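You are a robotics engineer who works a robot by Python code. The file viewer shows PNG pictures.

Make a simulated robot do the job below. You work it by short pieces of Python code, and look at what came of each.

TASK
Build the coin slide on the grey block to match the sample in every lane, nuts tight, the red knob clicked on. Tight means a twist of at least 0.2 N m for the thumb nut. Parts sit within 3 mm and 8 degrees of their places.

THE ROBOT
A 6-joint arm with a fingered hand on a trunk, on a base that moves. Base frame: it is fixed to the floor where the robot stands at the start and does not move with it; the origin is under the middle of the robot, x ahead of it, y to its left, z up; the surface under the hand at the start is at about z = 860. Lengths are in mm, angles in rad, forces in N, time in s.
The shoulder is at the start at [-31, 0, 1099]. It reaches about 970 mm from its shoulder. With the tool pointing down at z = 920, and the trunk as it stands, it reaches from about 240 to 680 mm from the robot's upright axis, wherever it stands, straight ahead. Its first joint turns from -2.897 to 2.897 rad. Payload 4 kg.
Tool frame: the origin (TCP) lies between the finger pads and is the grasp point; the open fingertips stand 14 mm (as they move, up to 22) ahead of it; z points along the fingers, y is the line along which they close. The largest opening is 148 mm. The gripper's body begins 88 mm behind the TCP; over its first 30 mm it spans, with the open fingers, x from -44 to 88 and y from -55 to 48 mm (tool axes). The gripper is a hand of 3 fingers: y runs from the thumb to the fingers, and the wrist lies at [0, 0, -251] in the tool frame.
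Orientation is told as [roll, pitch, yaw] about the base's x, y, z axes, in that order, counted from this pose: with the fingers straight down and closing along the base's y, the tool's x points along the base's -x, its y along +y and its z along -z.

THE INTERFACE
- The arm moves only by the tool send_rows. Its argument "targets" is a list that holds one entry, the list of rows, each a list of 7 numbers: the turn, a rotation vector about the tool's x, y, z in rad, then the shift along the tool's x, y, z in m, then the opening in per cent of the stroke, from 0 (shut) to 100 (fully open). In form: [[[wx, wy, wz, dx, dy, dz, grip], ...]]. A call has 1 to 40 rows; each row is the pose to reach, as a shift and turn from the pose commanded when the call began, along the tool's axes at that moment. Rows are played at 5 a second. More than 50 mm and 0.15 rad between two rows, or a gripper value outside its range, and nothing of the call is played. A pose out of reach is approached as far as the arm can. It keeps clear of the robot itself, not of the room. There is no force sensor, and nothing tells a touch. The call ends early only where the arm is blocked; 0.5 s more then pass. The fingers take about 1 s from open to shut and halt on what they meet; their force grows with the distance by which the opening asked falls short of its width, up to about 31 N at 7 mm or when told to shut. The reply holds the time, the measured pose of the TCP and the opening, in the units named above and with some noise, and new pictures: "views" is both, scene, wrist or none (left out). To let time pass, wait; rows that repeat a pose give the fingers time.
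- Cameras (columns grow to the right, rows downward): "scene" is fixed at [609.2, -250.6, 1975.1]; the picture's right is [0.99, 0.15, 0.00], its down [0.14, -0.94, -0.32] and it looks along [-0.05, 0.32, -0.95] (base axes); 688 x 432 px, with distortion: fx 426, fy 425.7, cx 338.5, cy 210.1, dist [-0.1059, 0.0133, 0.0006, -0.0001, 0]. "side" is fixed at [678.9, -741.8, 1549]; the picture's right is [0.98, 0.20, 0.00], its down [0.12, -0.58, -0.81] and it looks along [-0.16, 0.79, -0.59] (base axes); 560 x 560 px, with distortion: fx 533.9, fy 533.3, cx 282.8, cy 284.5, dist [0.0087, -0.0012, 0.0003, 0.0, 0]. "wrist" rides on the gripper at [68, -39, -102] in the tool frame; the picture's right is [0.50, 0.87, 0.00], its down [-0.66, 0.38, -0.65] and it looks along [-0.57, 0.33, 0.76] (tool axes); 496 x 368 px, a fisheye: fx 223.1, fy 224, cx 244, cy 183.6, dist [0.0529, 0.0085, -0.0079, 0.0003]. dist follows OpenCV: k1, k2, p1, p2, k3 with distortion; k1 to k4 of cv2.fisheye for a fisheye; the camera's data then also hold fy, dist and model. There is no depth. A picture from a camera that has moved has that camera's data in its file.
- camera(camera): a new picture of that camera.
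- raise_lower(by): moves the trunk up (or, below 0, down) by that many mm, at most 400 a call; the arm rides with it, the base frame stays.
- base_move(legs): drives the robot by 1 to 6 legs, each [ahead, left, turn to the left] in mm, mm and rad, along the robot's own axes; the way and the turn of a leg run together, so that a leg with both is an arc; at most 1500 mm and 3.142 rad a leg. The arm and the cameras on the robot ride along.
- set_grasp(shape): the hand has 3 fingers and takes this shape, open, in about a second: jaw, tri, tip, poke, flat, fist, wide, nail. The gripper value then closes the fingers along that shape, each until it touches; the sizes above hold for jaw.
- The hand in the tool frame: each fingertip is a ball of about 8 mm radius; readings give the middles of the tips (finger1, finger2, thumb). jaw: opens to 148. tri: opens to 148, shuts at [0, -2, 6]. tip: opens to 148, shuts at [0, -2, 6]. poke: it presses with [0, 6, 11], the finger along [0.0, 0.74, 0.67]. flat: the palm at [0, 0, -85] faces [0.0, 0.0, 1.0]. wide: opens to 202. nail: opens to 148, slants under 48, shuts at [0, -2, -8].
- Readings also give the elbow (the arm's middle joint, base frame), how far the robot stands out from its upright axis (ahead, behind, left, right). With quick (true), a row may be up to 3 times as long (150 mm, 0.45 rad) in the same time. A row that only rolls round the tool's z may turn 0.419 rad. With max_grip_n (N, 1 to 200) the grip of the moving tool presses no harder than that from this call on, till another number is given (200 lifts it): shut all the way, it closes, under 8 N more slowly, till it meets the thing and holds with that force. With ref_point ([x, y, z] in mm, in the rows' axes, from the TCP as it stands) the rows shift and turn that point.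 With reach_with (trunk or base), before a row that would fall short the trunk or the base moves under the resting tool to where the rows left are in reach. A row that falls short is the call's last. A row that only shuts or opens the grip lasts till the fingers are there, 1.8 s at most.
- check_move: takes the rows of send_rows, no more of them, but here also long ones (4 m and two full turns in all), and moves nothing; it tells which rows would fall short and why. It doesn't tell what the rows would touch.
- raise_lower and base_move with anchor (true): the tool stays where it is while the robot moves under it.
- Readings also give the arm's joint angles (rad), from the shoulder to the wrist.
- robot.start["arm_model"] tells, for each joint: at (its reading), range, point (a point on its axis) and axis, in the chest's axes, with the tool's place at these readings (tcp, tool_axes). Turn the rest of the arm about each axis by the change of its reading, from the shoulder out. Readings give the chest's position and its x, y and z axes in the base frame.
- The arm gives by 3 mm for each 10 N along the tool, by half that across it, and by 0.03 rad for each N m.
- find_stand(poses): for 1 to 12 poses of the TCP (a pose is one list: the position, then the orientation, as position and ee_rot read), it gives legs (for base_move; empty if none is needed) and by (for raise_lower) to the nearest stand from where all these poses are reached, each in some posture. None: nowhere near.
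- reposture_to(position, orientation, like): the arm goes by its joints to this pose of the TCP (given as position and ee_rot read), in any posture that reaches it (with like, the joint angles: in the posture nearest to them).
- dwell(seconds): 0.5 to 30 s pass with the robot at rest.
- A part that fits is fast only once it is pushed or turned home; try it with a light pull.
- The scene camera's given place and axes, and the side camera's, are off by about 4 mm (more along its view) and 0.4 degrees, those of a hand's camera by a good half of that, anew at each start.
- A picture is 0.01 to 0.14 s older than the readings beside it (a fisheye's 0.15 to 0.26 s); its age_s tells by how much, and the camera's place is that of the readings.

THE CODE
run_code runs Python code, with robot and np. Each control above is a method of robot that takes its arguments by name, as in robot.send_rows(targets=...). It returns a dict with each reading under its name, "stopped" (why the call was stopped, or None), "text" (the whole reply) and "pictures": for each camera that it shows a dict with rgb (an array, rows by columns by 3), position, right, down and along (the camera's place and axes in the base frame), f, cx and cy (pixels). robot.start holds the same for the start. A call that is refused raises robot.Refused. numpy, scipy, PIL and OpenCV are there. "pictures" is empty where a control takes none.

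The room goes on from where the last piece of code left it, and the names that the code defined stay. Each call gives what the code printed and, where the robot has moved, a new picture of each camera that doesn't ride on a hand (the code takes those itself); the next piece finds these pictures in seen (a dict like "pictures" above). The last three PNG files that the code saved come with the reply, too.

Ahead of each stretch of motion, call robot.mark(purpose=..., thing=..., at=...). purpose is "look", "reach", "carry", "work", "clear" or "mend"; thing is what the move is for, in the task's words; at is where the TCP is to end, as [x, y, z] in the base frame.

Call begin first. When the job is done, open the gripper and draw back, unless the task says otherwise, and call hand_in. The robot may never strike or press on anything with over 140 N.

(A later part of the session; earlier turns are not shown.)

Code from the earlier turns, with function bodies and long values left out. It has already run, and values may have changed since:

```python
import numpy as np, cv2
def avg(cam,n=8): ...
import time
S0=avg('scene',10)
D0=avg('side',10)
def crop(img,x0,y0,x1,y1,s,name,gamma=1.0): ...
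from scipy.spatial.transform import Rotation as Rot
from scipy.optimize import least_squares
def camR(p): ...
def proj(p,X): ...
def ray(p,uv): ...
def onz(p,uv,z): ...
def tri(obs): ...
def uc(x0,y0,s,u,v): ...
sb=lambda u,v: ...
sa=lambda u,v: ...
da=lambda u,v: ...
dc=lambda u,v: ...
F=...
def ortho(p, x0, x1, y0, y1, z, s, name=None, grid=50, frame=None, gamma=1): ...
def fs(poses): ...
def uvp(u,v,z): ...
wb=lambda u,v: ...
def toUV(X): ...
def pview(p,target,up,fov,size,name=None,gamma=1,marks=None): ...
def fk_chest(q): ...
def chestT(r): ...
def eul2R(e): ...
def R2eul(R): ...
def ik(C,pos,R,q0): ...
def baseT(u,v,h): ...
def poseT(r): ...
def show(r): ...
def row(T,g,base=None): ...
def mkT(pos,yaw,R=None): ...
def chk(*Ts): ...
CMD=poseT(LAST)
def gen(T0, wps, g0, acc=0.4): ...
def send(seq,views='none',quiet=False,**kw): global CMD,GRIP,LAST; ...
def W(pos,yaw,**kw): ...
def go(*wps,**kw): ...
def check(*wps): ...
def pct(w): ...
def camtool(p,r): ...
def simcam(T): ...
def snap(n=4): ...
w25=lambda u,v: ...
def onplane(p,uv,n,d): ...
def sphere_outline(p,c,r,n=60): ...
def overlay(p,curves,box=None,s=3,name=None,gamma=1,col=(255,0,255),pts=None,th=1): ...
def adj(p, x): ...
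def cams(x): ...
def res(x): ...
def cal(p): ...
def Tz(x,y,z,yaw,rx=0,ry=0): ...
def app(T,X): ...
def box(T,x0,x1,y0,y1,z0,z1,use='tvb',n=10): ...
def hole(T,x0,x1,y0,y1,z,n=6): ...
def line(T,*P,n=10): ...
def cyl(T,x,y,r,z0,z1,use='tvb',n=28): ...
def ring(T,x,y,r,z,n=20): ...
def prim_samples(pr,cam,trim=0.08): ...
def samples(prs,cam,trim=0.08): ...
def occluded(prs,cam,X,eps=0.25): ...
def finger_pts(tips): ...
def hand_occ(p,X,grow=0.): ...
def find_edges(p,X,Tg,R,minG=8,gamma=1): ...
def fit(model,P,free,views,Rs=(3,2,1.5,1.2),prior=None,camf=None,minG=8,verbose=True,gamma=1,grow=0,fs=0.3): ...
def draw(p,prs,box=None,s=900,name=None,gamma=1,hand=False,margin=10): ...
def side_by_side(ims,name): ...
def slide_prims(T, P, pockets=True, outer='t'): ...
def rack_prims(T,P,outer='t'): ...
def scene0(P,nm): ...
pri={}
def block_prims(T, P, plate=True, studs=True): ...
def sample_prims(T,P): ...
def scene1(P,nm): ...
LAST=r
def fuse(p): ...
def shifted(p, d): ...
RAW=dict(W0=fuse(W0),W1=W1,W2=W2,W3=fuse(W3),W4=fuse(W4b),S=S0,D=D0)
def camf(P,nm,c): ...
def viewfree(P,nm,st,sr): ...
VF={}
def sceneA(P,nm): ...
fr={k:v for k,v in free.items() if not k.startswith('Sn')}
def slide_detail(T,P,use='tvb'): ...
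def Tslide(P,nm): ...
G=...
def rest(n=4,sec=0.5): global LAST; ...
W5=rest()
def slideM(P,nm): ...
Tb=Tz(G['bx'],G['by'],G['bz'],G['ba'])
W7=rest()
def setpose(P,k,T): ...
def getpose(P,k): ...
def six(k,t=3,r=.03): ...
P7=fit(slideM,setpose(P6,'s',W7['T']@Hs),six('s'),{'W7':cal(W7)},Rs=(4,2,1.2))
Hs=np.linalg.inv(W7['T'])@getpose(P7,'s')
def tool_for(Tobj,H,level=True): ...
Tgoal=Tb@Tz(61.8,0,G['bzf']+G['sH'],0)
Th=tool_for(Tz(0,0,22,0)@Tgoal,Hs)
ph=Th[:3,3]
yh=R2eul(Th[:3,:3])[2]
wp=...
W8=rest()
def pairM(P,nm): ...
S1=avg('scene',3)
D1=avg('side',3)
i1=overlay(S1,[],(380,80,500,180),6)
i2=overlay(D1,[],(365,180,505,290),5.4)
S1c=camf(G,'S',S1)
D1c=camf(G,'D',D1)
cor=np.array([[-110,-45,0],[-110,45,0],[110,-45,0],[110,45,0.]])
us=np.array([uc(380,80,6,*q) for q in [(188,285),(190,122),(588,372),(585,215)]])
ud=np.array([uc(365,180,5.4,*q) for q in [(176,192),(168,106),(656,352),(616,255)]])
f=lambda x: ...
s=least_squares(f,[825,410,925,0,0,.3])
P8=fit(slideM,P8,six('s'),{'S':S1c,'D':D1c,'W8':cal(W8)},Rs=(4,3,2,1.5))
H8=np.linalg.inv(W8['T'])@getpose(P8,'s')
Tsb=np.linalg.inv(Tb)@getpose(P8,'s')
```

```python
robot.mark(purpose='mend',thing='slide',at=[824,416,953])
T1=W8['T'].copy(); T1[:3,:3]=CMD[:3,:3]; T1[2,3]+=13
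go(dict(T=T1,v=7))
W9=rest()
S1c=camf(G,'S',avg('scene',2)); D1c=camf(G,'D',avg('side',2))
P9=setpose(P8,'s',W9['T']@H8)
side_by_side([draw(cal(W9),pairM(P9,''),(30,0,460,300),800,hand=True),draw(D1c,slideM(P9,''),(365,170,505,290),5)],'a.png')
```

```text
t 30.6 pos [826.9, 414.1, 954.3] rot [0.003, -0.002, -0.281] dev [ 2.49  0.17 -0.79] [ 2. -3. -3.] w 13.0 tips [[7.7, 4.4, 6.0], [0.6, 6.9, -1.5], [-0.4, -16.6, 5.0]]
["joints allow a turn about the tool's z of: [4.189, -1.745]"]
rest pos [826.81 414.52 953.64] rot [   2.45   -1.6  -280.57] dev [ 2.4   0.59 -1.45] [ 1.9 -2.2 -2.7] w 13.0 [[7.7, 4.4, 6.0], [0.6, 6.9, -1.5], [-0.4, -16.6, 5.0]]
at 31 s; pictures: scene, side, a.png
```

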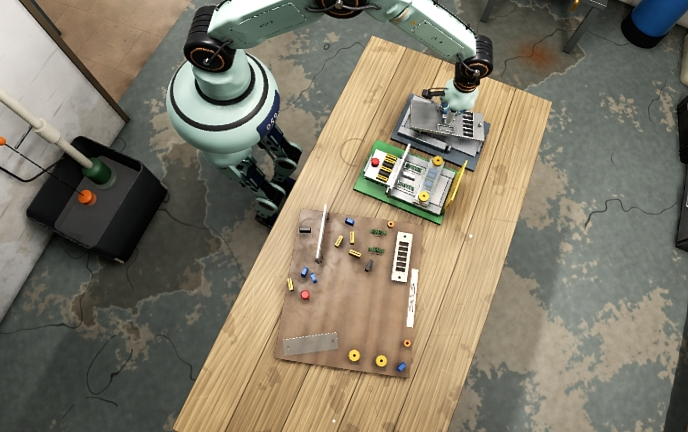

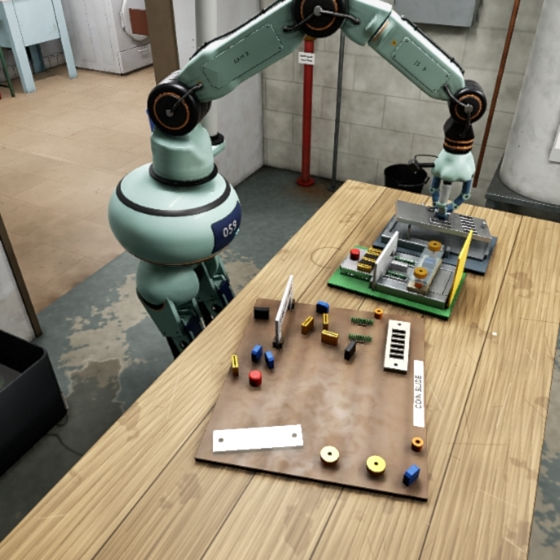

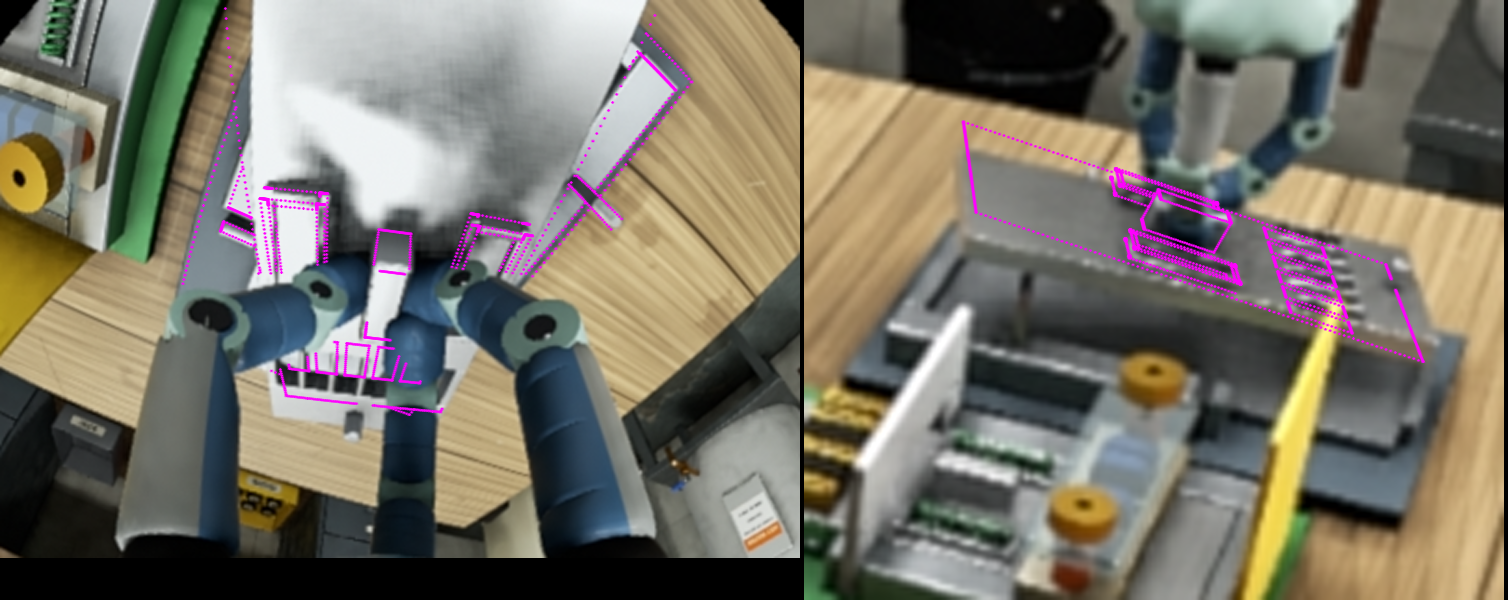

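```python
yaw1=-0.279-0.369
piv=app(H8,[-9.8,0,14]); print('pinch in tool',piv)
goal=app(Tb,[61.8-9.8,0,0]); R1=eul2R([0,0,yaw1]); p1=goal-R1@piv; p1[2]=976; print(p1)
p0=CMD[:3,3].copy(); p0[2]=976
go(W(p0,-0.279,v=8,b=6),W(p1,yaw1,v=8,w=0.05))
W10=rest(sec=1.0)
S1c=camf(G,'S',avg('scene',2)); D1c=camf(G,'D',avg('side',2))
pv=app(W10['T'],piv)
best=None
def about(pitch,yaw,roll=0): 
    T=Tz(0,0,0,yaw,roll,pitch); T[:3,3]=pv-T[:3,:3]@[-9.8,0,14]; return T
def score(prs,c):
    X,Tg,vis=samples(prs,c['position']); vis&=~occluded(prs,c['position'],X)&~hand_occ(c,X); uv,n,ok,Gd=find_edges(c,X[vis],Tg[vis],1.2); return np.sqrt(Gd*ok).mean()
sc=[(sum(score(slideM(setpose(G,'s',about(pt,yw)),''),c) for c in (S1c,D1c,cal(W10))),pt,yw) for pt in np.arange(-.2,.3,.025) for yw in np.arange(-.35,-.18,.02)]
sc.sort(reverse=True); print(np.array(sc[:4]))
P10=setpose(P8,'s',about(*sc[0][1:]))
P10=fit(slideM,P10,six('s'),{'S':S1c,'D':D1c,'W':cal(W10)},Rs=(4,3,2,1.5))
side_by_side([draw(cal(W10),pairM(P10,''),(30,0,460,300),800,hand=True),draw(D1c,slideM(P10,''),(365,170,505,290),5)],'a.png')
```

```text
pinch in tool [ 3.89 -7.28  5.43]
[826.26 415.66 976.  ]
t 33.9 pos [825.8, 415.7, 975.8] rot [0.002, 0.003, -0.652] dev [-0.46  0.04 -0.2 ] [ 3.  1. -4.] w 13.0 tips [[7.7, 4.4, 6.0], [-0.1, 6.2, -1.5], [-0.4, -16.6, 5.0]]
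["joints allow a turn about the tool's z of: [3.84, -2.094]"]
rest pos [826.25 415.31 975.18] rot [   2.01    3.46 -650.07] dev [-0.01 -0.35 -0.82] [ 3.7  1.5 -2.1] w 13.0 [[8.4, 3.2, 5.6], [0.9, 6.7, -0.9], [-0.4, -16.6, 5.0]]
[[15.58  0.2  -0.29]
 [15.38  0.17 -0.31]
 [15.3   0.17 -0.29]
 [15.13  0.15 -0.29]]
sx=826.42(0.06) sy=409.23(0.05) sz=953.32(0.09) sa=-0.3048(0.0013) srx=-0.0129(0.0028) sry=0.1903(0.0012)
   S:484/0.72 D:430/0.55 W:187/0.56
at 35 s; pictures: scene, side, a.png
```

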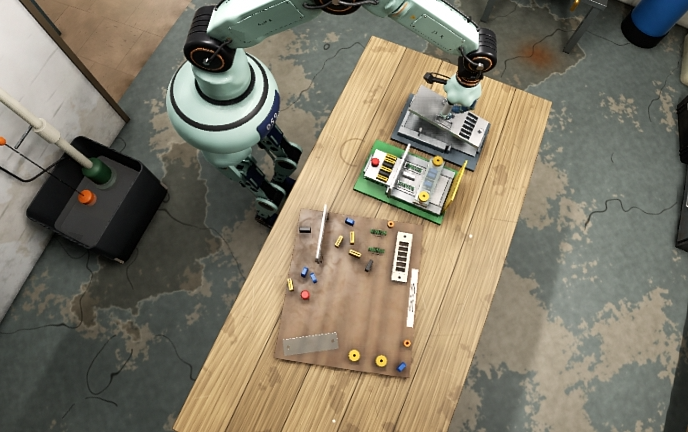

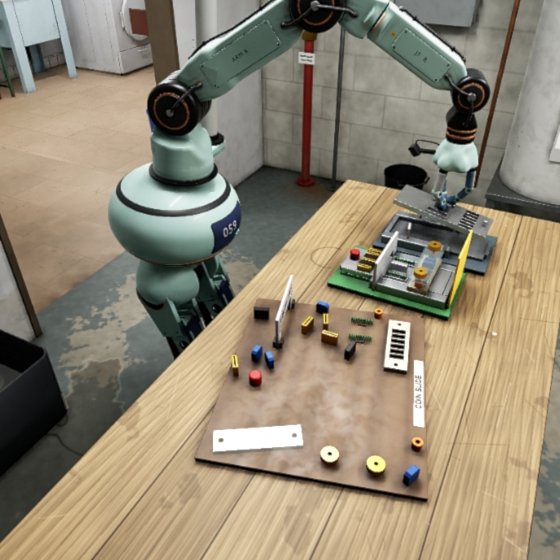

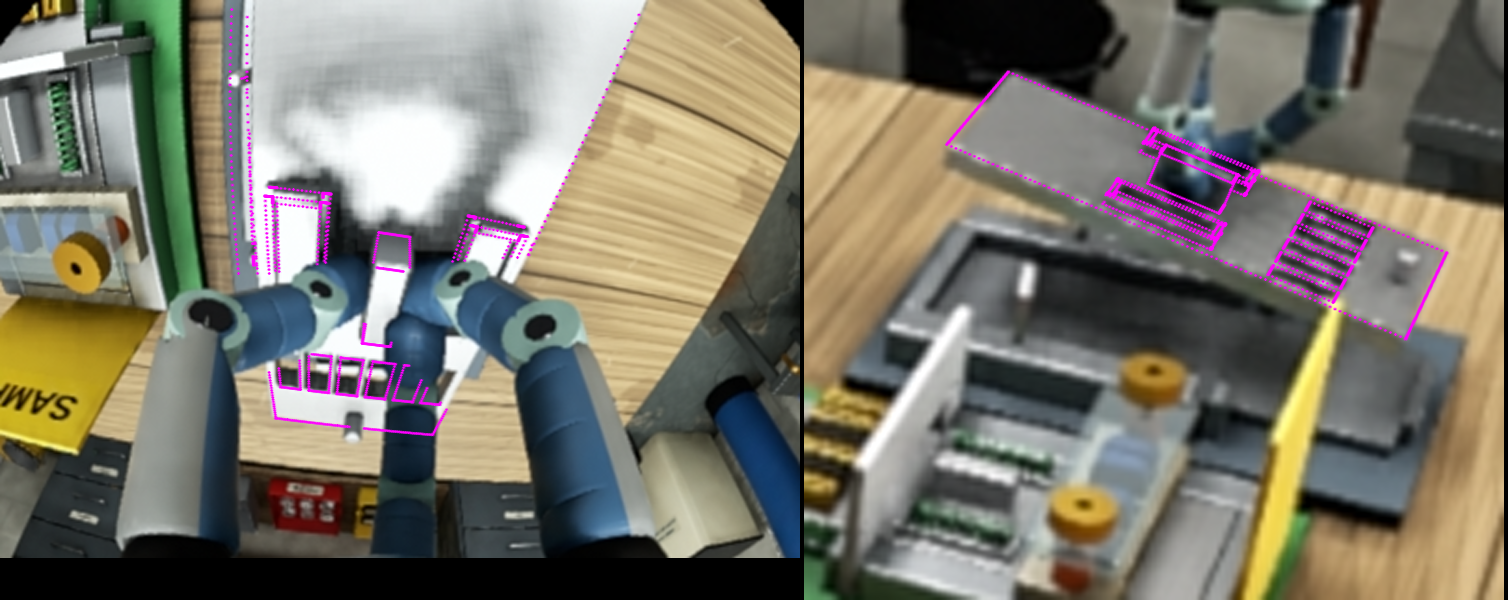

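```python
def rel_block(P):
    T=np.linalg.inv(getpose(P,'b'))@getpose(P,'s'); e=Rot.from_matrix(T[:3,:3]).as_euler('xyz')
    print('pivot in block',app(T,[-9.8,0,14]),'centre',T[:3,3],'roll pitch yaw mrad',e*1000); return T
Trel=rel_block(P10)
def moveobj(T,pivot,d,dyaw):
    # shift the tool by d (world) and turn it by dyaw about the vertical through pivot
    R=Rot.from_euler('z',dyaw).as_matrix(); Q=T.copy(); Q[:3,:3]=R@T[:3,:3]; Q[:3,3]=pivot+R@(T[:3,3]-pivot)+d; return Q
pv=app(getpose(P10,'s'),[-9.8,0,14]); d=app(Tb,[52.1,0,0])-pv; d[2]=0
T1=moveobj(CMD,pv,d,G['ba']-P10['sa']); T2=T1.copy(); T1[2,3]=966; T2[2,3]=930
robot.mark(purpose='carry',thing='slide',at=[float(T2[0,3]),float(T2[1,3]),907])
go(dict(T=T1,v=6,b=4),dict(T=T2,v=8))
W11=rest()
S1c=camf(G,'S',avg('scene',2)); D1c=camf(G,'D',avg('side',2))
P11=setpose(P10,'s',W11['T']@np.linalg.inv(W10['T'])@getpose(P10,'s'))
Pw=fit(pairM,P11,{**six('s',3,.05),'bx':3,'by':3,'bz':3,'ba':.01},{'W':cal(W11)},Rs=(5,4,3,2,1.2)); rel_block(Pw)
Pf=fit(pairM,Pw,{**six('s',3,.05),'bx':3,'by':3,'bz':1,'ba':.01},{'S':S1c,'D':D1c},Rs=(2,1.5,1.2)); rel_block(Pf)
side_by_side([draw(cal(W11),pairM(Pw,''),(80,0,440,300),800,hand=True),draw(S1c,pairM(Pf,''),(385,85,500,180),6)],'a.png')
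```

```text
pivot in block [53.2  -0.4  81.85] centre [60.17 -0.8  66.25] roll pitch yaw mrad [-12.89 190.26 -32.06]
t 36.9 pos [825.5, 414.9, 929.6] rot [0.003, 0.0, -0.615] dev [ 0.33 -1.64 -0.4 ] [ 2. -2.  1.] w 13.0 tips [[8.4, 3.2, 5.6], [0.9, 6.7, -0.9], [-0.4, -16.6, 5.0]]
["joints allow a turn about the tool's z of: [3.84, -2.094]"]
rest pos [825.4  414.85 929.09] rot [   2.84    0.62 -615.22] dev [ 0.23 -1.69 -0.91] [ 2.7 -1.1  0.7] w 13.0 [[8.4, 3.2, 5.6], [0.9, 6.7, -0.9], [-0.4, -16.6, 5.0]]
sx=824.30(0.10) sy=408.54(0.06) sz=907.09(0.16) sa=-0.2880(0.0014) srx=0.0051(0.0034) sry=0.1591(0.0014) bx=765.38(0.09) by=424.35(0.08) bz=889.54(0.14) ba=-0.2728(0.0013)
   W:288/0.44
pivot in block [53.54  0.68 32.92] centre [61.    0.64 17.55] roll pitch yaw mrad [  5.13 159.05 -15.24]
sx=827.55(0.10) sy=410.94(0.26) sz=904.81(0.24) sa=-0.2768(0.0029) srx=0.0058(0.0036) sry=0.1659(0.0032) bx=768.51(0.13) by=425.01(0.36) bz=888.07(0.33) ba=-0.2717(0.0017)
   S:742/0.33 D:601/0.32
pivot in block [53.29  2.25 32.16] centre [60.64  2.29 16.74] roll pitch yaw mrad [  5.78 165.92  -5.08]
at 37 s; pictures: scene, side, a.png
```

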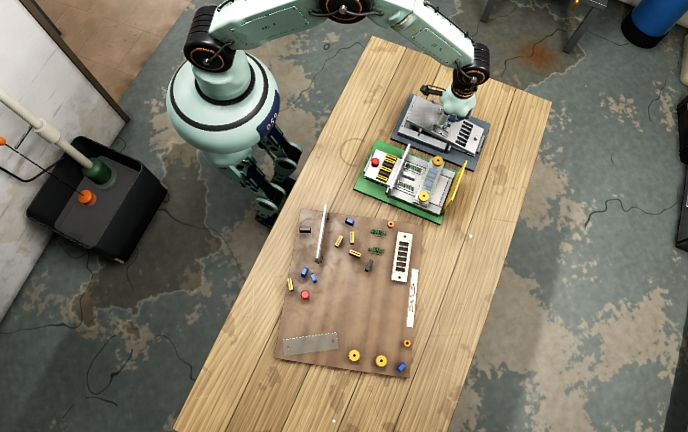

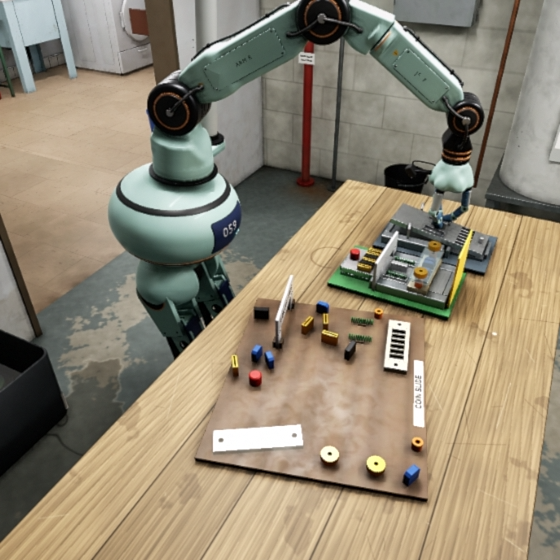

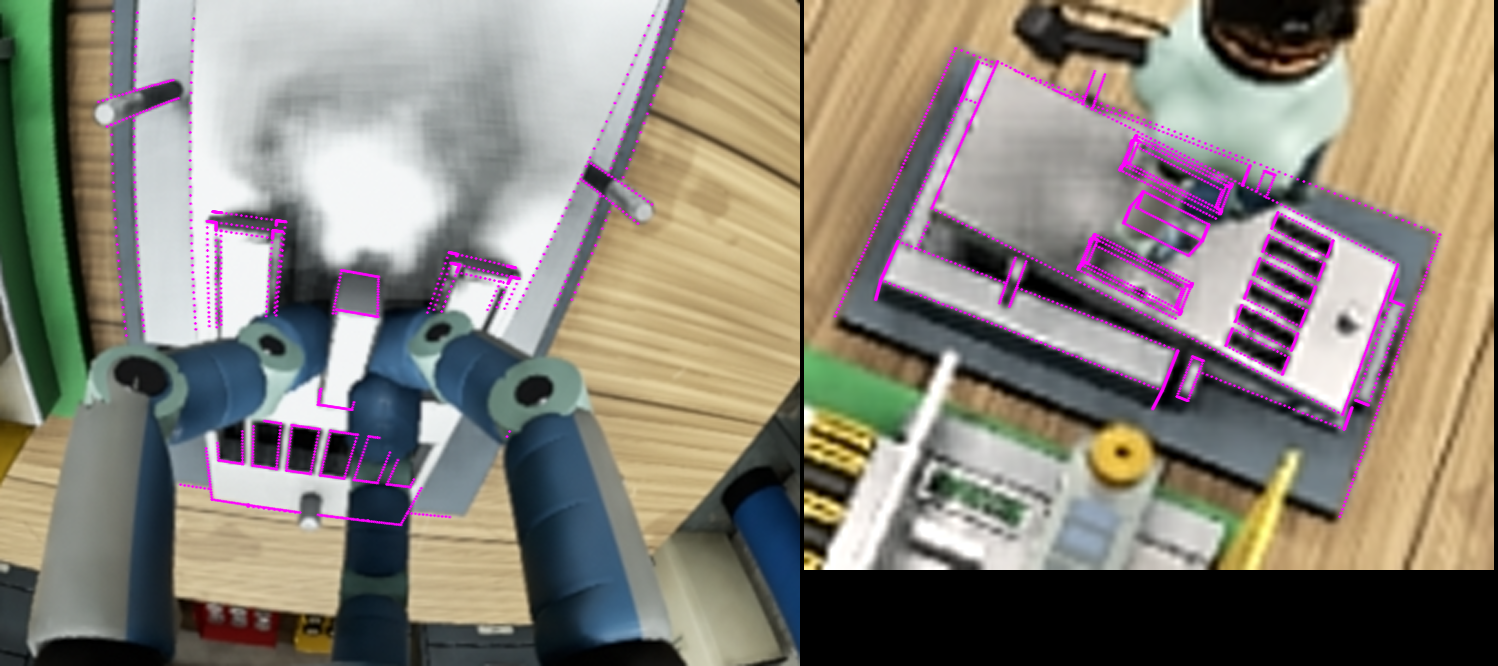

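```python
pv=app(W11['T'],piv); d=Tb[:3,:3]@[-1.0,-1.0,0]
T1=moveobj(CMD,pv,d,0.010); T2=T1.copy(); T1[2,3]-=2; T2[2,3]=910.5
go(dict(T=T1,v=2,b=1),dict(T=T2,v=3.5))
W12=rest()
S1c=camf(G,'S',avg('scene',2)); D1c=camf(G,'D',avg('side',2))
P12=setpose(Pw,'s',getpose(Pw,'b')@Tz(62,0,0.5,0))
Pw=fit(pairM,P12,{**six('s',3,.05),'bx':3,'by':3,'bz':3,'ba':.01},{'W':cal(W12)},Rs=(4,3,2,1.2)); rel_block(Pw)
P12=setpose(Pf,'s',getpose(Pf,'b')@Tz(62,0,0.5,0))
Pf=fit(pairM,P12,{**six('s',3,.05),'bx':3,'by':3,'bz':1,'ba':.01},{'S':S1c,'D':D1c},Rs=(2,1.5,1.2)); rel_block(Pf)
side_by_side([overlay(W12,[],(80,0,440,300),800),overlay(D1c,[],(365,185,505,285),5)],'a.png')
```

```text
t 39.1 pos [822.3, 415.6, 916.0] rot [-0.001, 0.0, -0.603] dev [-1.59 -0.32  5.5 ] [-1.  1.  3.] w 13.0 tips [[8.4, 3.2, 5.6], [0.9, 6.7, -0.9], [-0.4, -16.6, 5.0]]
["joints allow a turn about the tool's z of: [3.84, -1.92]"]
rest pos [822.33 415.34 916.11] rot [  -1.03   -0.2  -603.19] dev [-1.55 -0.58  5.61] [-1.   0.4  2.8] w 13.0 [[8.4, 3.2, 5.6], [0.9, 6.7, -0.9], [-0.4, -16.6, 5.0]]
sx=823.85(0.12) sy=407.68(0.07) sz=893.08(0.21) sa=-0.2723(0.0013) srx=0.0070(0.0043) sry=0.0439(0.0018) bx=765.74(0.08) by=423.87(0.07) bz=889.24(0.13) ba=-0.2717(0.0013)
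   W:293/0.42
pivot in block [51.15 -0.09 18.25] centre [60.33  0.01  3.84] roll pitch yaw mrad [ 6.98 43.87 -0.55]
sx=825.12(0.11) sy=410.47(0.29) sz=888.97(0.29) sa=-0.2519(0.0032) srx=0.0249(0.0049) sry=0.0023(0.0043) bx=768.66(0.12) by=425.42(0.37) bz=887.41(0.33) ba=-0.2739(0.0016)
   S:732/0.34 D:637/0.42
pivot in block [48.64  0.31 15.58] centre [58.4   0.88  1.57] roll pitch yaw mrad [24.92  2.31 22.01]
at 40 s; pictures: scene, side, a.png
```

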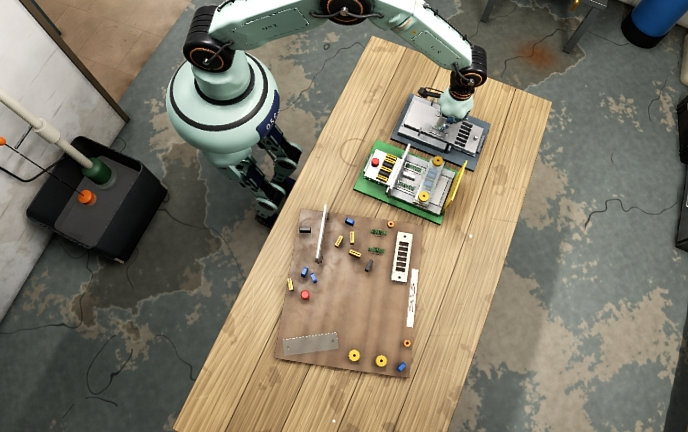

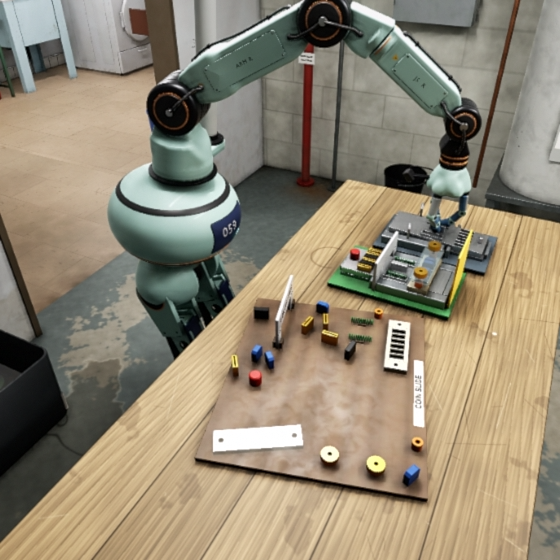

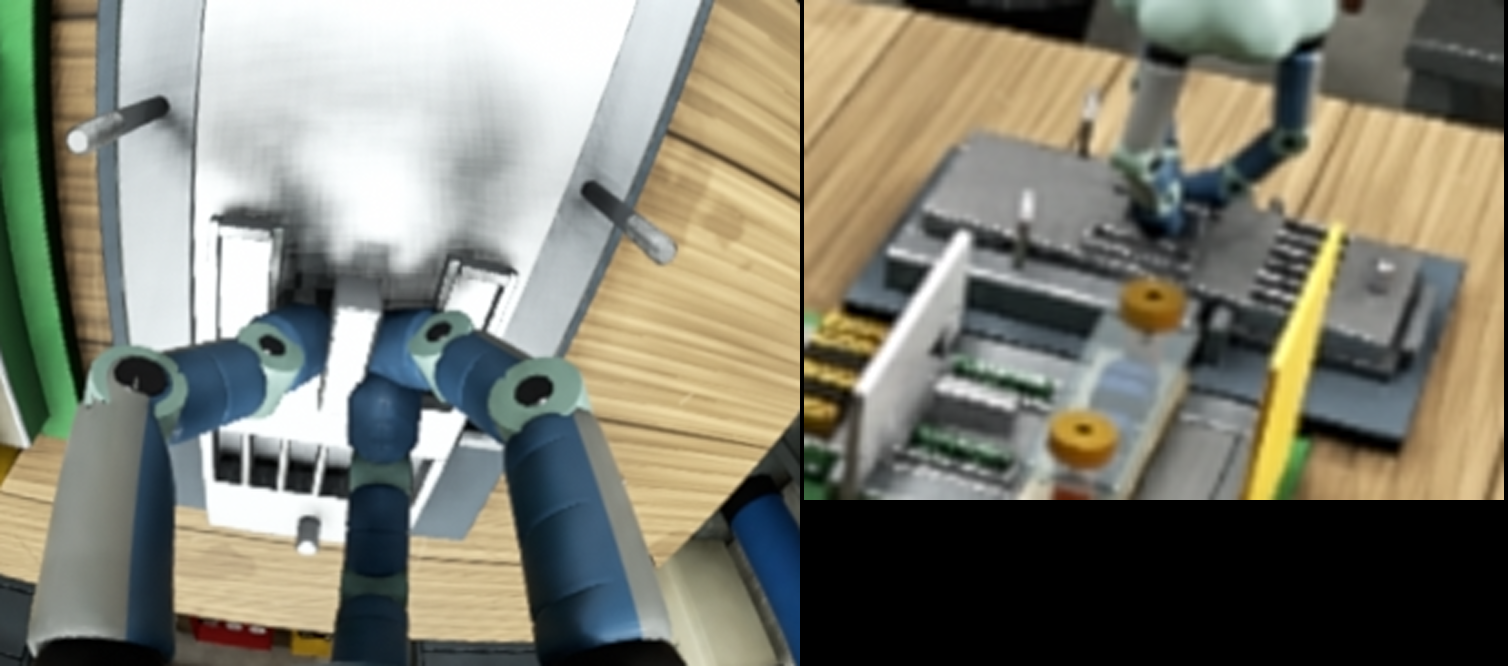

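```python
T1=CMD.copy(); T1[2,3]=915.5; T1[:3,3]+=Tb[:3,:3]@[1.5,0,0]
T2=T1.copy(); T2[:3,3]+=Tb[:3,:3]@[2.0,0,-.5]
T3=T2.copy(); T3[2,3]=909.5
go(dict(T=T1,v=4,b=1),dict(T=T2,v=1.5,b=.5),dict(T=T3,v=2.5))
W13=rest()
D1c=camf(G,'D',avg('side',2))
P12=setpose(Pw,'s',getpose(Pw,'b')@Tz(62,0,0.5,0))
Pw=fit(pairM,P12,{**six('s',3,.05),'bx':3,'by':3,'bz':3,'ba':.01},{'W':cal(W13)},Rs=(4,3,2,1.2)); rel_block(Pw)
side_by_side([overlay(W13,[],(80,0,440,300),800),overlay(D1c,[],(365,185,505,285),5)],'a.png')
```

```text
t 41.2 pos [826.5, 414.8, 910.6] rot [-0.002, 0.002, -0.603] dev [-0.76 -0.18  1.1 ] [-1.  3.  3.] w 12.9 tips [[8.4, 3.2, 5.6], [0.9, 6.7, -0.9], [-0.4, -16.6, 5.0]]
["joints allow a turn about the tool's z of: [3.84, -1.92]"]
rest pos [826.6  414.83 910.58] rot [  -1.94    1.8  -603.2 ] dev [-0.65 -0.14  1.08] [-0.6  2.6  2.7] w 13.0 [[8.4, 3.2, 5.6], [0.9, 6.7, -0.9], [-0.4, -16.6, 5.0]]
sx=827.37(0.08) sy=408.03(0.05) sz=889.58(0.13) sa=-0.2723(0.0012) srx=-0.0043(0.0033) sry=0.0030(0.0014) bx=766.54(0.07) by=424.18(0.07) bz=889.91(0.12) ba=-0.2706(0.0012)
   W:332/0.43
pivot in block [53.18  0.78 13.7 ] centre [62.94  0.7  -0.33] roll pitch yaw mrad [-4.3   3.03 -1.68]
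at 42 s; pictures: scene, side, a.png
```

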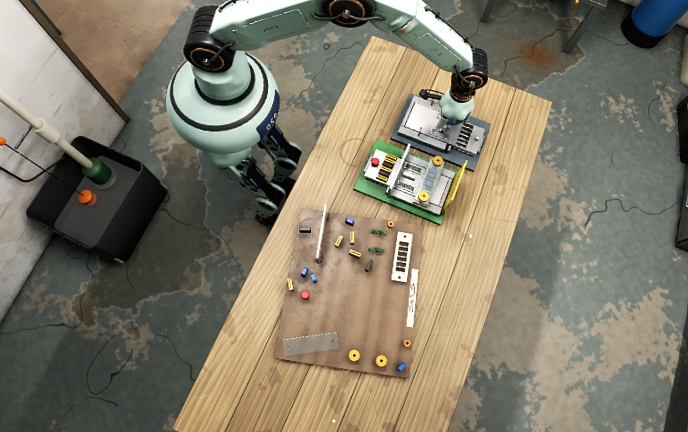

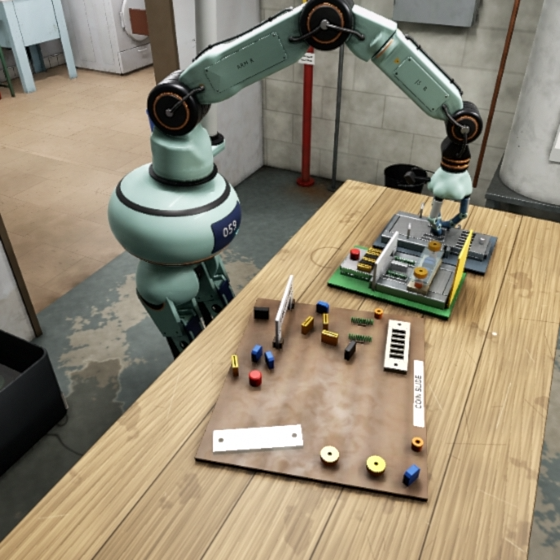

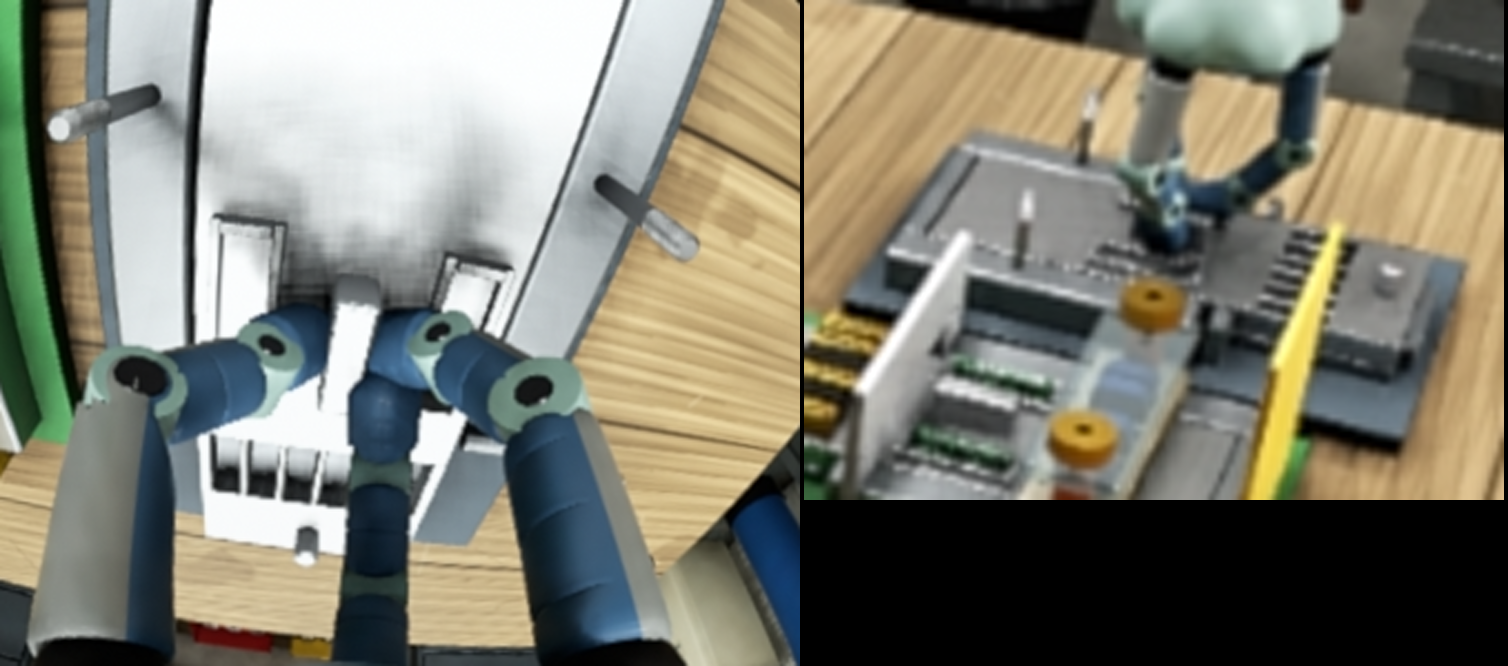

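```python
p0=CMD[:3,3].copy(); y0=R2eul(CMD[:3,:3])[2]
robot.mark(purpose='clear',thing='slide',at=[815,400,985])
T1=CMD.copy(); T1[2,3]+=3
send([(T1,pct(30))]+gen(T1,[W(p0+[0,0,30],y0,v=12,b=12,g=pct(30)),W([815,400,985],y0+0.15,v=25,g=pct(60))],pct(30)))
W14=rest()
P12=setpose(Pw,'s',getpose(Pw,'b')@Tz(62.5,0,0,0))
Pw=fit(pairM,P12,{**six('s',3,.01),'bx':3,'by':3,'bz':3,'ba':.01},{'W':cal(W14)},Rs=(4,3,2,1.2)); rel_block(Pw)
overlay(W14,[],(0,0,496,310),1240,'a.png');
```

```text
t 43.7 pos [813.6, 400.1, 985.2] rot [0.0, 0.004, -0.454] dev [-1.4  0.1  0.2] [2. 4. 2.] w 60.8 tips [[33.7, 19.7, 5.9], [-31.9, 18.9, 6.4], [-0.1, -38.1, 5.2]]
["joints allow a turn about the tool's z of: [4.014, -1.745]"]
rest pos [813.94 400.69 984.41] rot [  -1.58    5.43 -456.44] dev [-1.06  0.69 -0.59] [ 1.   5.6 -0.5] w 60.8 [[33.7, 19.7, 5.9], [-31.9, 18.9, 6.4], [-0.1, -38.1, 5.2]]
sx=827.46(0.07) sy=407.77(0.05) sz=889.55(0.17) sa=-0.2715(0.0011) srx=0.0003(0.0034) sry=-0.0000(0.0017) bx=766.57(0.07) by=424.19(0.08) bz=889.76(0.16) ba=-0.2728(0.0011)
   W:594/0.31
pivot in block [53.27  0.57 13.79] centre [63.07  0.59 -0.21] roll pitch yaw mrad [ 0.27 -0.04  1.25]
at 44 s; pictures: scene, side, a.png
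```

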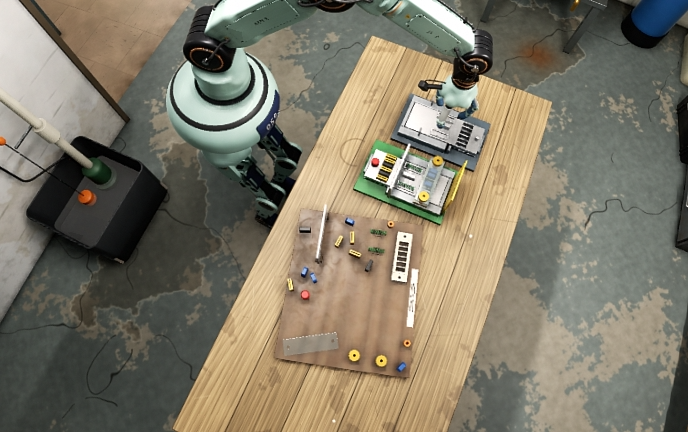

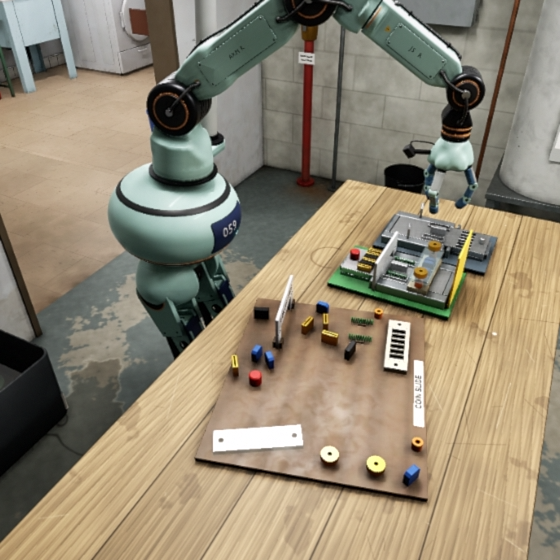

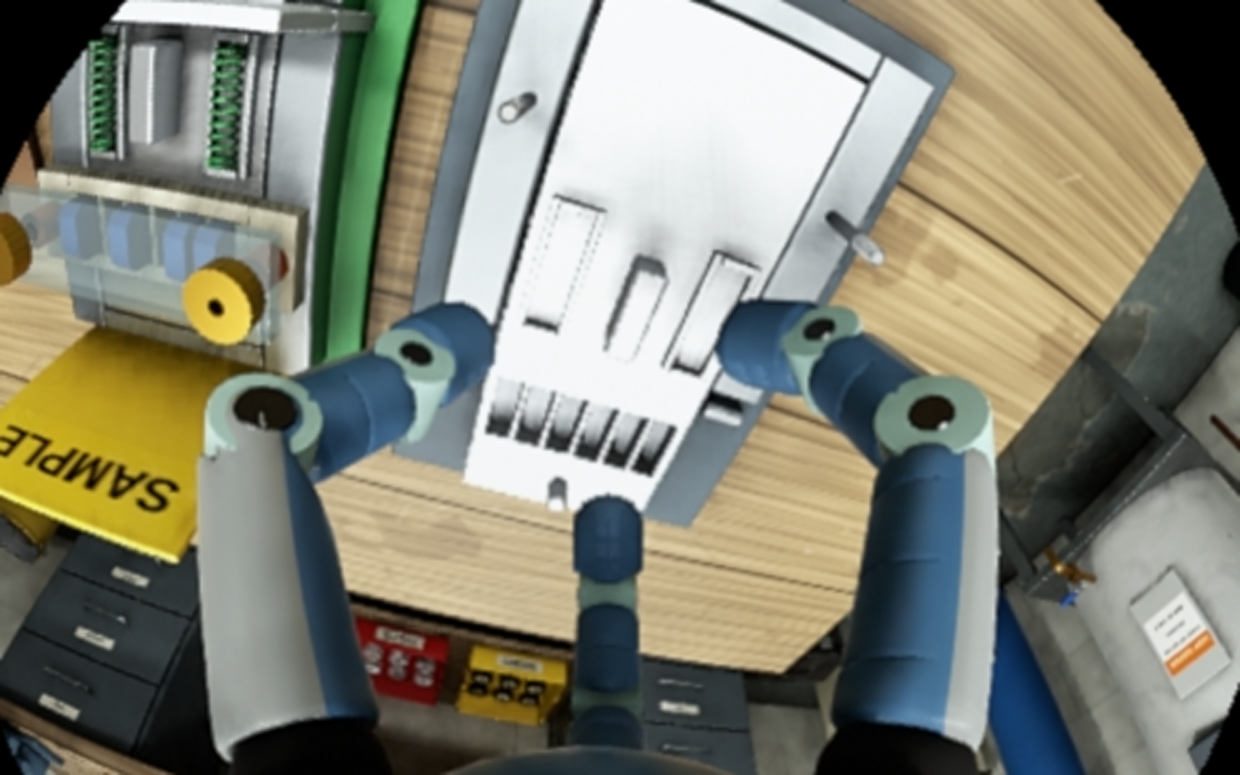

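```python
RAW.update(W5=W5,W7=W7,W13=W13,W14=W14)
for nm in('W5','W7','W13','W14'): VF[nm]=viewfree(G,nm,.4,1)
G.update(s2x=63.0,s2y=0.5,s2a=0.,bwg=46.2)
def Tslide2(P): return getpose(P,'b')@Tz(P['s2x'],P['s2y'],P['bzf']+P['sH'],P['s2a'])
def slide_full(T,P,pockets=True):
    o=slide_prims(T,P,pockets); del o[1]; return o+slide_detail(T,P)
def built(P,pockets=True):
    return slide_full(Tslide2(P),P,pockets)+block_prims(getpose(P,'b'),P)
def sceneB(P,nm):
    if nm in('W13','W14'): return built(P)+(sample_prims(Tz(P['Sx'],P['Sy'],P['bz'],P['Sa']),P) if nm=='W14' else [])
    o=sceneA(P,nm if nm not in('W5','W7') else 'W4')
    if nm=='W7': o=[dict(o[0],T=getpose(P7,'s'),use='')]+o[9:]
    if nm in('W4','W5'): o=o+slide_detail(getpose(P,'s'),P)
    return o
G=fit(sceneB,G,{k:3 for k in list(VF['W13'])+list(VF['W14'])},{k:RAW[k] for k in('W13','W14')},Rs=(4,3),prior=pri,camf=camf)
fr2=dict(fr)
for v in VF.values(): fr2.update(v)
for k in 'iL iW iH kr kH Sfx fW Sfz fT bpt blt blw bzl'.split(): fr2.pop(k)
fr2.update(s2x=1,s2y=1,s2a=.005,sH=1,he0=.4); pri['he0']=.75
t=time.time()
G2=fit(sceneB,G,fr2,RAW,Rs=(2,1.5,1.2),prior=pri,camf=camf); print(time.time()-t)
```

```text
W13_0=1.95(0.05) W13_1=1.32(0.06) W13_2=-2.40(0.07) W13_3=6.97(1.35) W13_4=-6.41(0.92) W13_5=-0.45(0.73) W14_0=2.13(0.09) W14_1=1.93(0.09) W14_2=-2.56(0.07) W14_3=0.97(0.75) W14_4=-0.51(0.88) W14_5=0.97(0.46)
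   W13:358/0.59 W14:779/0.41
sx=654.42(0.79) sy=-123.48(0.52) sz=876.91(1.37) sL=220.20(0.15) sW=89.45(0.09) px=60.37(0.08) pL=30.67(0.12) pW=11.04(0.10) rx=740.34(0.79) ry=14.27(0.48) rz=876.17(1.37) rW=40.92(0.18) rL=132.83(0.24) stud=112.48(0.15) rr=2.83(0.11) qx=0.06(0.11) qL=24.58(0.17) qW=9.15(0.18) mx=619.30(0.81) my=-87.43(0.55) mz=865.42(1.38) mL=338.42(0.43) mW=399.53(0.44) n1x=649.18(0.76) n1y=-251.77(0.55) n2x=716.98(0.76) n2y=-255.25(0.53) nz=879.53(1.38) nr=13.44(0.03) sa=-0.0403(0.0010) ra=-0.0294(0.0018) ma=-0.0013(0.0013) pp=13.99(0.03) he0=0.8747(0.3760) S0=-0.89(1.92) D0=0.60(1.09) he1=-2.11(1.08) S1=-0.53(1.70) D1=4.63(1.36) he2=-0.40(1.22) S2=-1.94(1.54) D2=0.07(1.20) he3=-0.43(0.65) S3=-1.35(1.39) D3=-1.90(0.83) he4=3.27(0.75) S4=2.71(1.59) D4=-0.05(0.87) he5=1.55(0.79) S5=1.18(0.86) D5=0.83(0.89) W0_0=0.29(0.41) W0_1=-0.07(0.40) W0_2=-0.09(0.42) W0_3=0.02(0.78) W0_4=0.66(0.79) W0_5=-0.49(0.81) W1_0=0.59(0.61) W1_1=0.10(0.90) W1_2=0.78(0.76) W1_3=0.74(1.39) W1_4=0.28(1.55) W1_5=-0.18(1.31) W2_0=-1.19(0.52) W2_1=-0.16(0.61) W2_2=0.59(0.52) W2_3=-2.01(1.00) W2_4=-0.52(1.24) W2_5=0.44(0.83) W3_0=-1.64(0.37) W3_1=0.21(0.51) W3_2=1.24(0.25) W3_3=-3.47(1.06) W3_4=-2.65(1.05) W3_5=-2.73(0.81) W4_0=-0.15(0.23) W4_1=-0.65(0.23) W4_2=0.36(0.22) W4_3=-1.16(0.67) W4_4=0.20(0.77) W4_5=-0.20(0.62) bx=766.03(0.92) by=426.69(0.46) bz=889.55(1.38) bzb=-20.22(0.29) bzf=-10.98(0.14) bxb=-59.43(0.09) bxi=-49.90(0.15) bxr=85.02(0.09) bwi=44.77(0.07) bwo=68.16(0.07) bxp=92.57(0.16) bxf=173.13(0.16) bpx0=-74.37(0.21) bpx1=186.47(0.27) bpw=85.06(0.18) Sx=788.32(0.84) Sy=221.66(0.44) Ssx=61.64(0.11) kx=96.09(0.17) Snz2=50.78(0.13) ba=-0.2719(0.0010) Sa=2.8723(0.0009) W5_0=-0.1035(0.2291) W5_1=-0.5315(0.2297) W5_2=-0.6447(0.2126) W5_3=-0.68(0.64) W5_4=0.08(0.72) W5_5=0.72(0.64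) W7_0=-0.1514(0.2445) W7_1=0.4074(0.2496) W7_2=0.9558(0.2268) W7_3=0.56(0.78) W7_4=-0.39(0.88) W7_5=0.02(0.76) W13_0=0.1062(0.2805) W13_1=0.1382(0.2916) W13_2=-0.1481(0.2368) W13_3=0.63(0.87) W13_4=-0.96(0.79) W13_5=-0.44(0.76) W14_0=0.2729(0.2681) W14_1=0.4073(0.2526) W14_2=-0.4526(0.2363) W14_3=0.61(0.77) W14_4=-0.27(0.78) W14_5=0.47(0.67) s2x=62.92(0.08) s2y=0.68(0.06) s2a=0.0010(0.0009) sH=11.14(0.16)
   W0:252/0.35 W1:471/0.31 W2:1092/0.29 W3:780/0.25 W4:625/0.22 S:1332/0.25 D:1214/0.28 W5:435/0.26 W7:156/0.19 W13:339/0.34 W14:725/0.28
62.6911518573761
at 44 s; pictures: none, as the robot has not moved
```

```python
G=G2; HE=np.array([G['he%d'%i] for i in range(6)]); Sc=camf(G,'S',S0); Dc=camf(G,'D',D0)
VV={k:camf(G,k,RAW[k]) for k in('W0','W1','W2','W4','W5','W7','S','D')}
MZ=G['mz']
ini={'B1':((143,503),(160,567)),'B2':((430,305),(456,246)),'B3':((521,290),(523,218)),'B4':((507,336),(575,360)),'K1':((208,203),(273,203)),'K2':((612,435),(640,388)),
 'D1':((228,478),(247,434)),'D2':((282,470),(301,516)),'D3':((486,148),(532,165)),'D4':((803,1048),(838,1008))}
for k,(A,B) in ini.items():
    A=onz(Sc,sb(*A),MZ+22); B=onz(Sc,sb(*B),MZ+22); G[k+'x'],G[k+'y']=(A+B)[:2]/2; G[k+'a']=np.arctan2(*(B-A)[1::-1]); G[k+'z']=MZ
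G.update(iL=30,iW=10,iH=22,dL=23,dW=10,dH=24,dC=5,dD=5)
def insert_prims(T,P,use='tvb'): return [box(T,-P['iL']/2,P['iL']/2,-P['iW']/2,P['iW']/2,0,P['iH'],use,8)]
def dog_prims(T,P):
    l=P['dL']/2; w=P['dW']/2; h=P['dH']; c=P['dC']; d=P['dD']
    return [box(T,-l,l,-w,w,0,h-d,'vb',6),box(T,-l+c,l-c,-w,w,0,h,'t',5)]
def smallM(P,nm):
    o=[]
    for k in ini:
        T=Tz(P[k+'x'],P[k+'y'],P['mz'],P[k+'a']); o+=dog_prims(T,P) if k[0]=='D' else insert_prims(T,P)
    o+=[box(Tz(P['Fx'],P['Fy'],P['Fz'],P['Fa']),-P['fT']/2,P['fT']/2,-P['fW']/2,P['fW']/2,-P['fHt'],0,'tv',12)]
    return o
f1=tri([(Sc,F['face1'][0]),(Dc,F['face1'][1])])[0]; f2=tri([(Sc,F['face2'][0]),(Dc,F['face2'][1])])[0]; print(f1,f2)
G.update(Fx=(f1[0]+f2[0])/2,Fy=(f1[1]+f2[1])/2,Fz=(f1[2]+f2[2])/2,Fa=0.005,fHt=60)
frs={k+c:(3 if c!='a' else .15) for k in ini for c in 'xya'}; frs.update(iL=1,iW=.7,iH=2,dL=2,dW=1,dH=3,dC=2,dD=3,Fx=2,Fy=2,Fz=3,Fa=.03,fT=1,fW=3)
G=fit(smallM,G,frs,VV,Rs=(2.5,2,1.5,1.2))
side_by_side([draw(VV['W4'],smallM(G,''),(335,0,496,200),760,gamma=.7),draw(VV['D'],smallM(G,''),(222,270,370,385),760,gamma=.7)],'a.png')
```

```text
[523.81 -31.8  934.71] [522.84 108.02 934.68]
B1x=463.11(0.12) B1y=-102.11(0.12) B1a=-1.2219(0.0123) B2x=569.27(0.07) B2y=30.23(0.11) B2a=1.2099(0.0068) B3x=602.04(0.08) B3y=44.59(0.12) B3a=1.7230(0.0074) B4x=615.70(0.08) B4y=2.92(0.12) B4a=-0.2452(0.0115) K1x=474.78(0.11) K1y=49.35(0.14) K1a=0.1200(0.0142) K2x=657.39(0.14) K2y=-22.75(0.14) K2a=1.1779(0.0120) D1x=493.09(0.11) D1y=-64.30(0.13) D1a=1.3319(0.0198) D2x=518.30(0.07) D2y=-75.72(0.08) D2a=-1.0321(0.0075) D3x=589.64(0.12) D3y=88.64(0.16) D3a=-0.2994(0.0239) D4x=767.04(0.13) D4y=-263.01(0.10) D4a=0.9056(0.0185) iL=30.06(0.09) iW=9.42(0.08) iH=23.55(0.07) dL=23.31(0.16) dW=9.25(0.10) dH=24.84(0.09) dC=3.80(0.10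) dD=5.00(3.00) Fx=523.04(0.08) Fy=37.33(0.14) Fz=935.75(0.12) Fa=0.0058(0.0017) fT=6.02(0.14) fW=144.09(0.22)
   W0:474/0.45 W1:518/0.37 W2:494/0.29 W4:244/0.32 W5:214/0.37 W7:300/0.27 S:546/0.29 D:528/0.29
at 44 s; pictures: a.png
```

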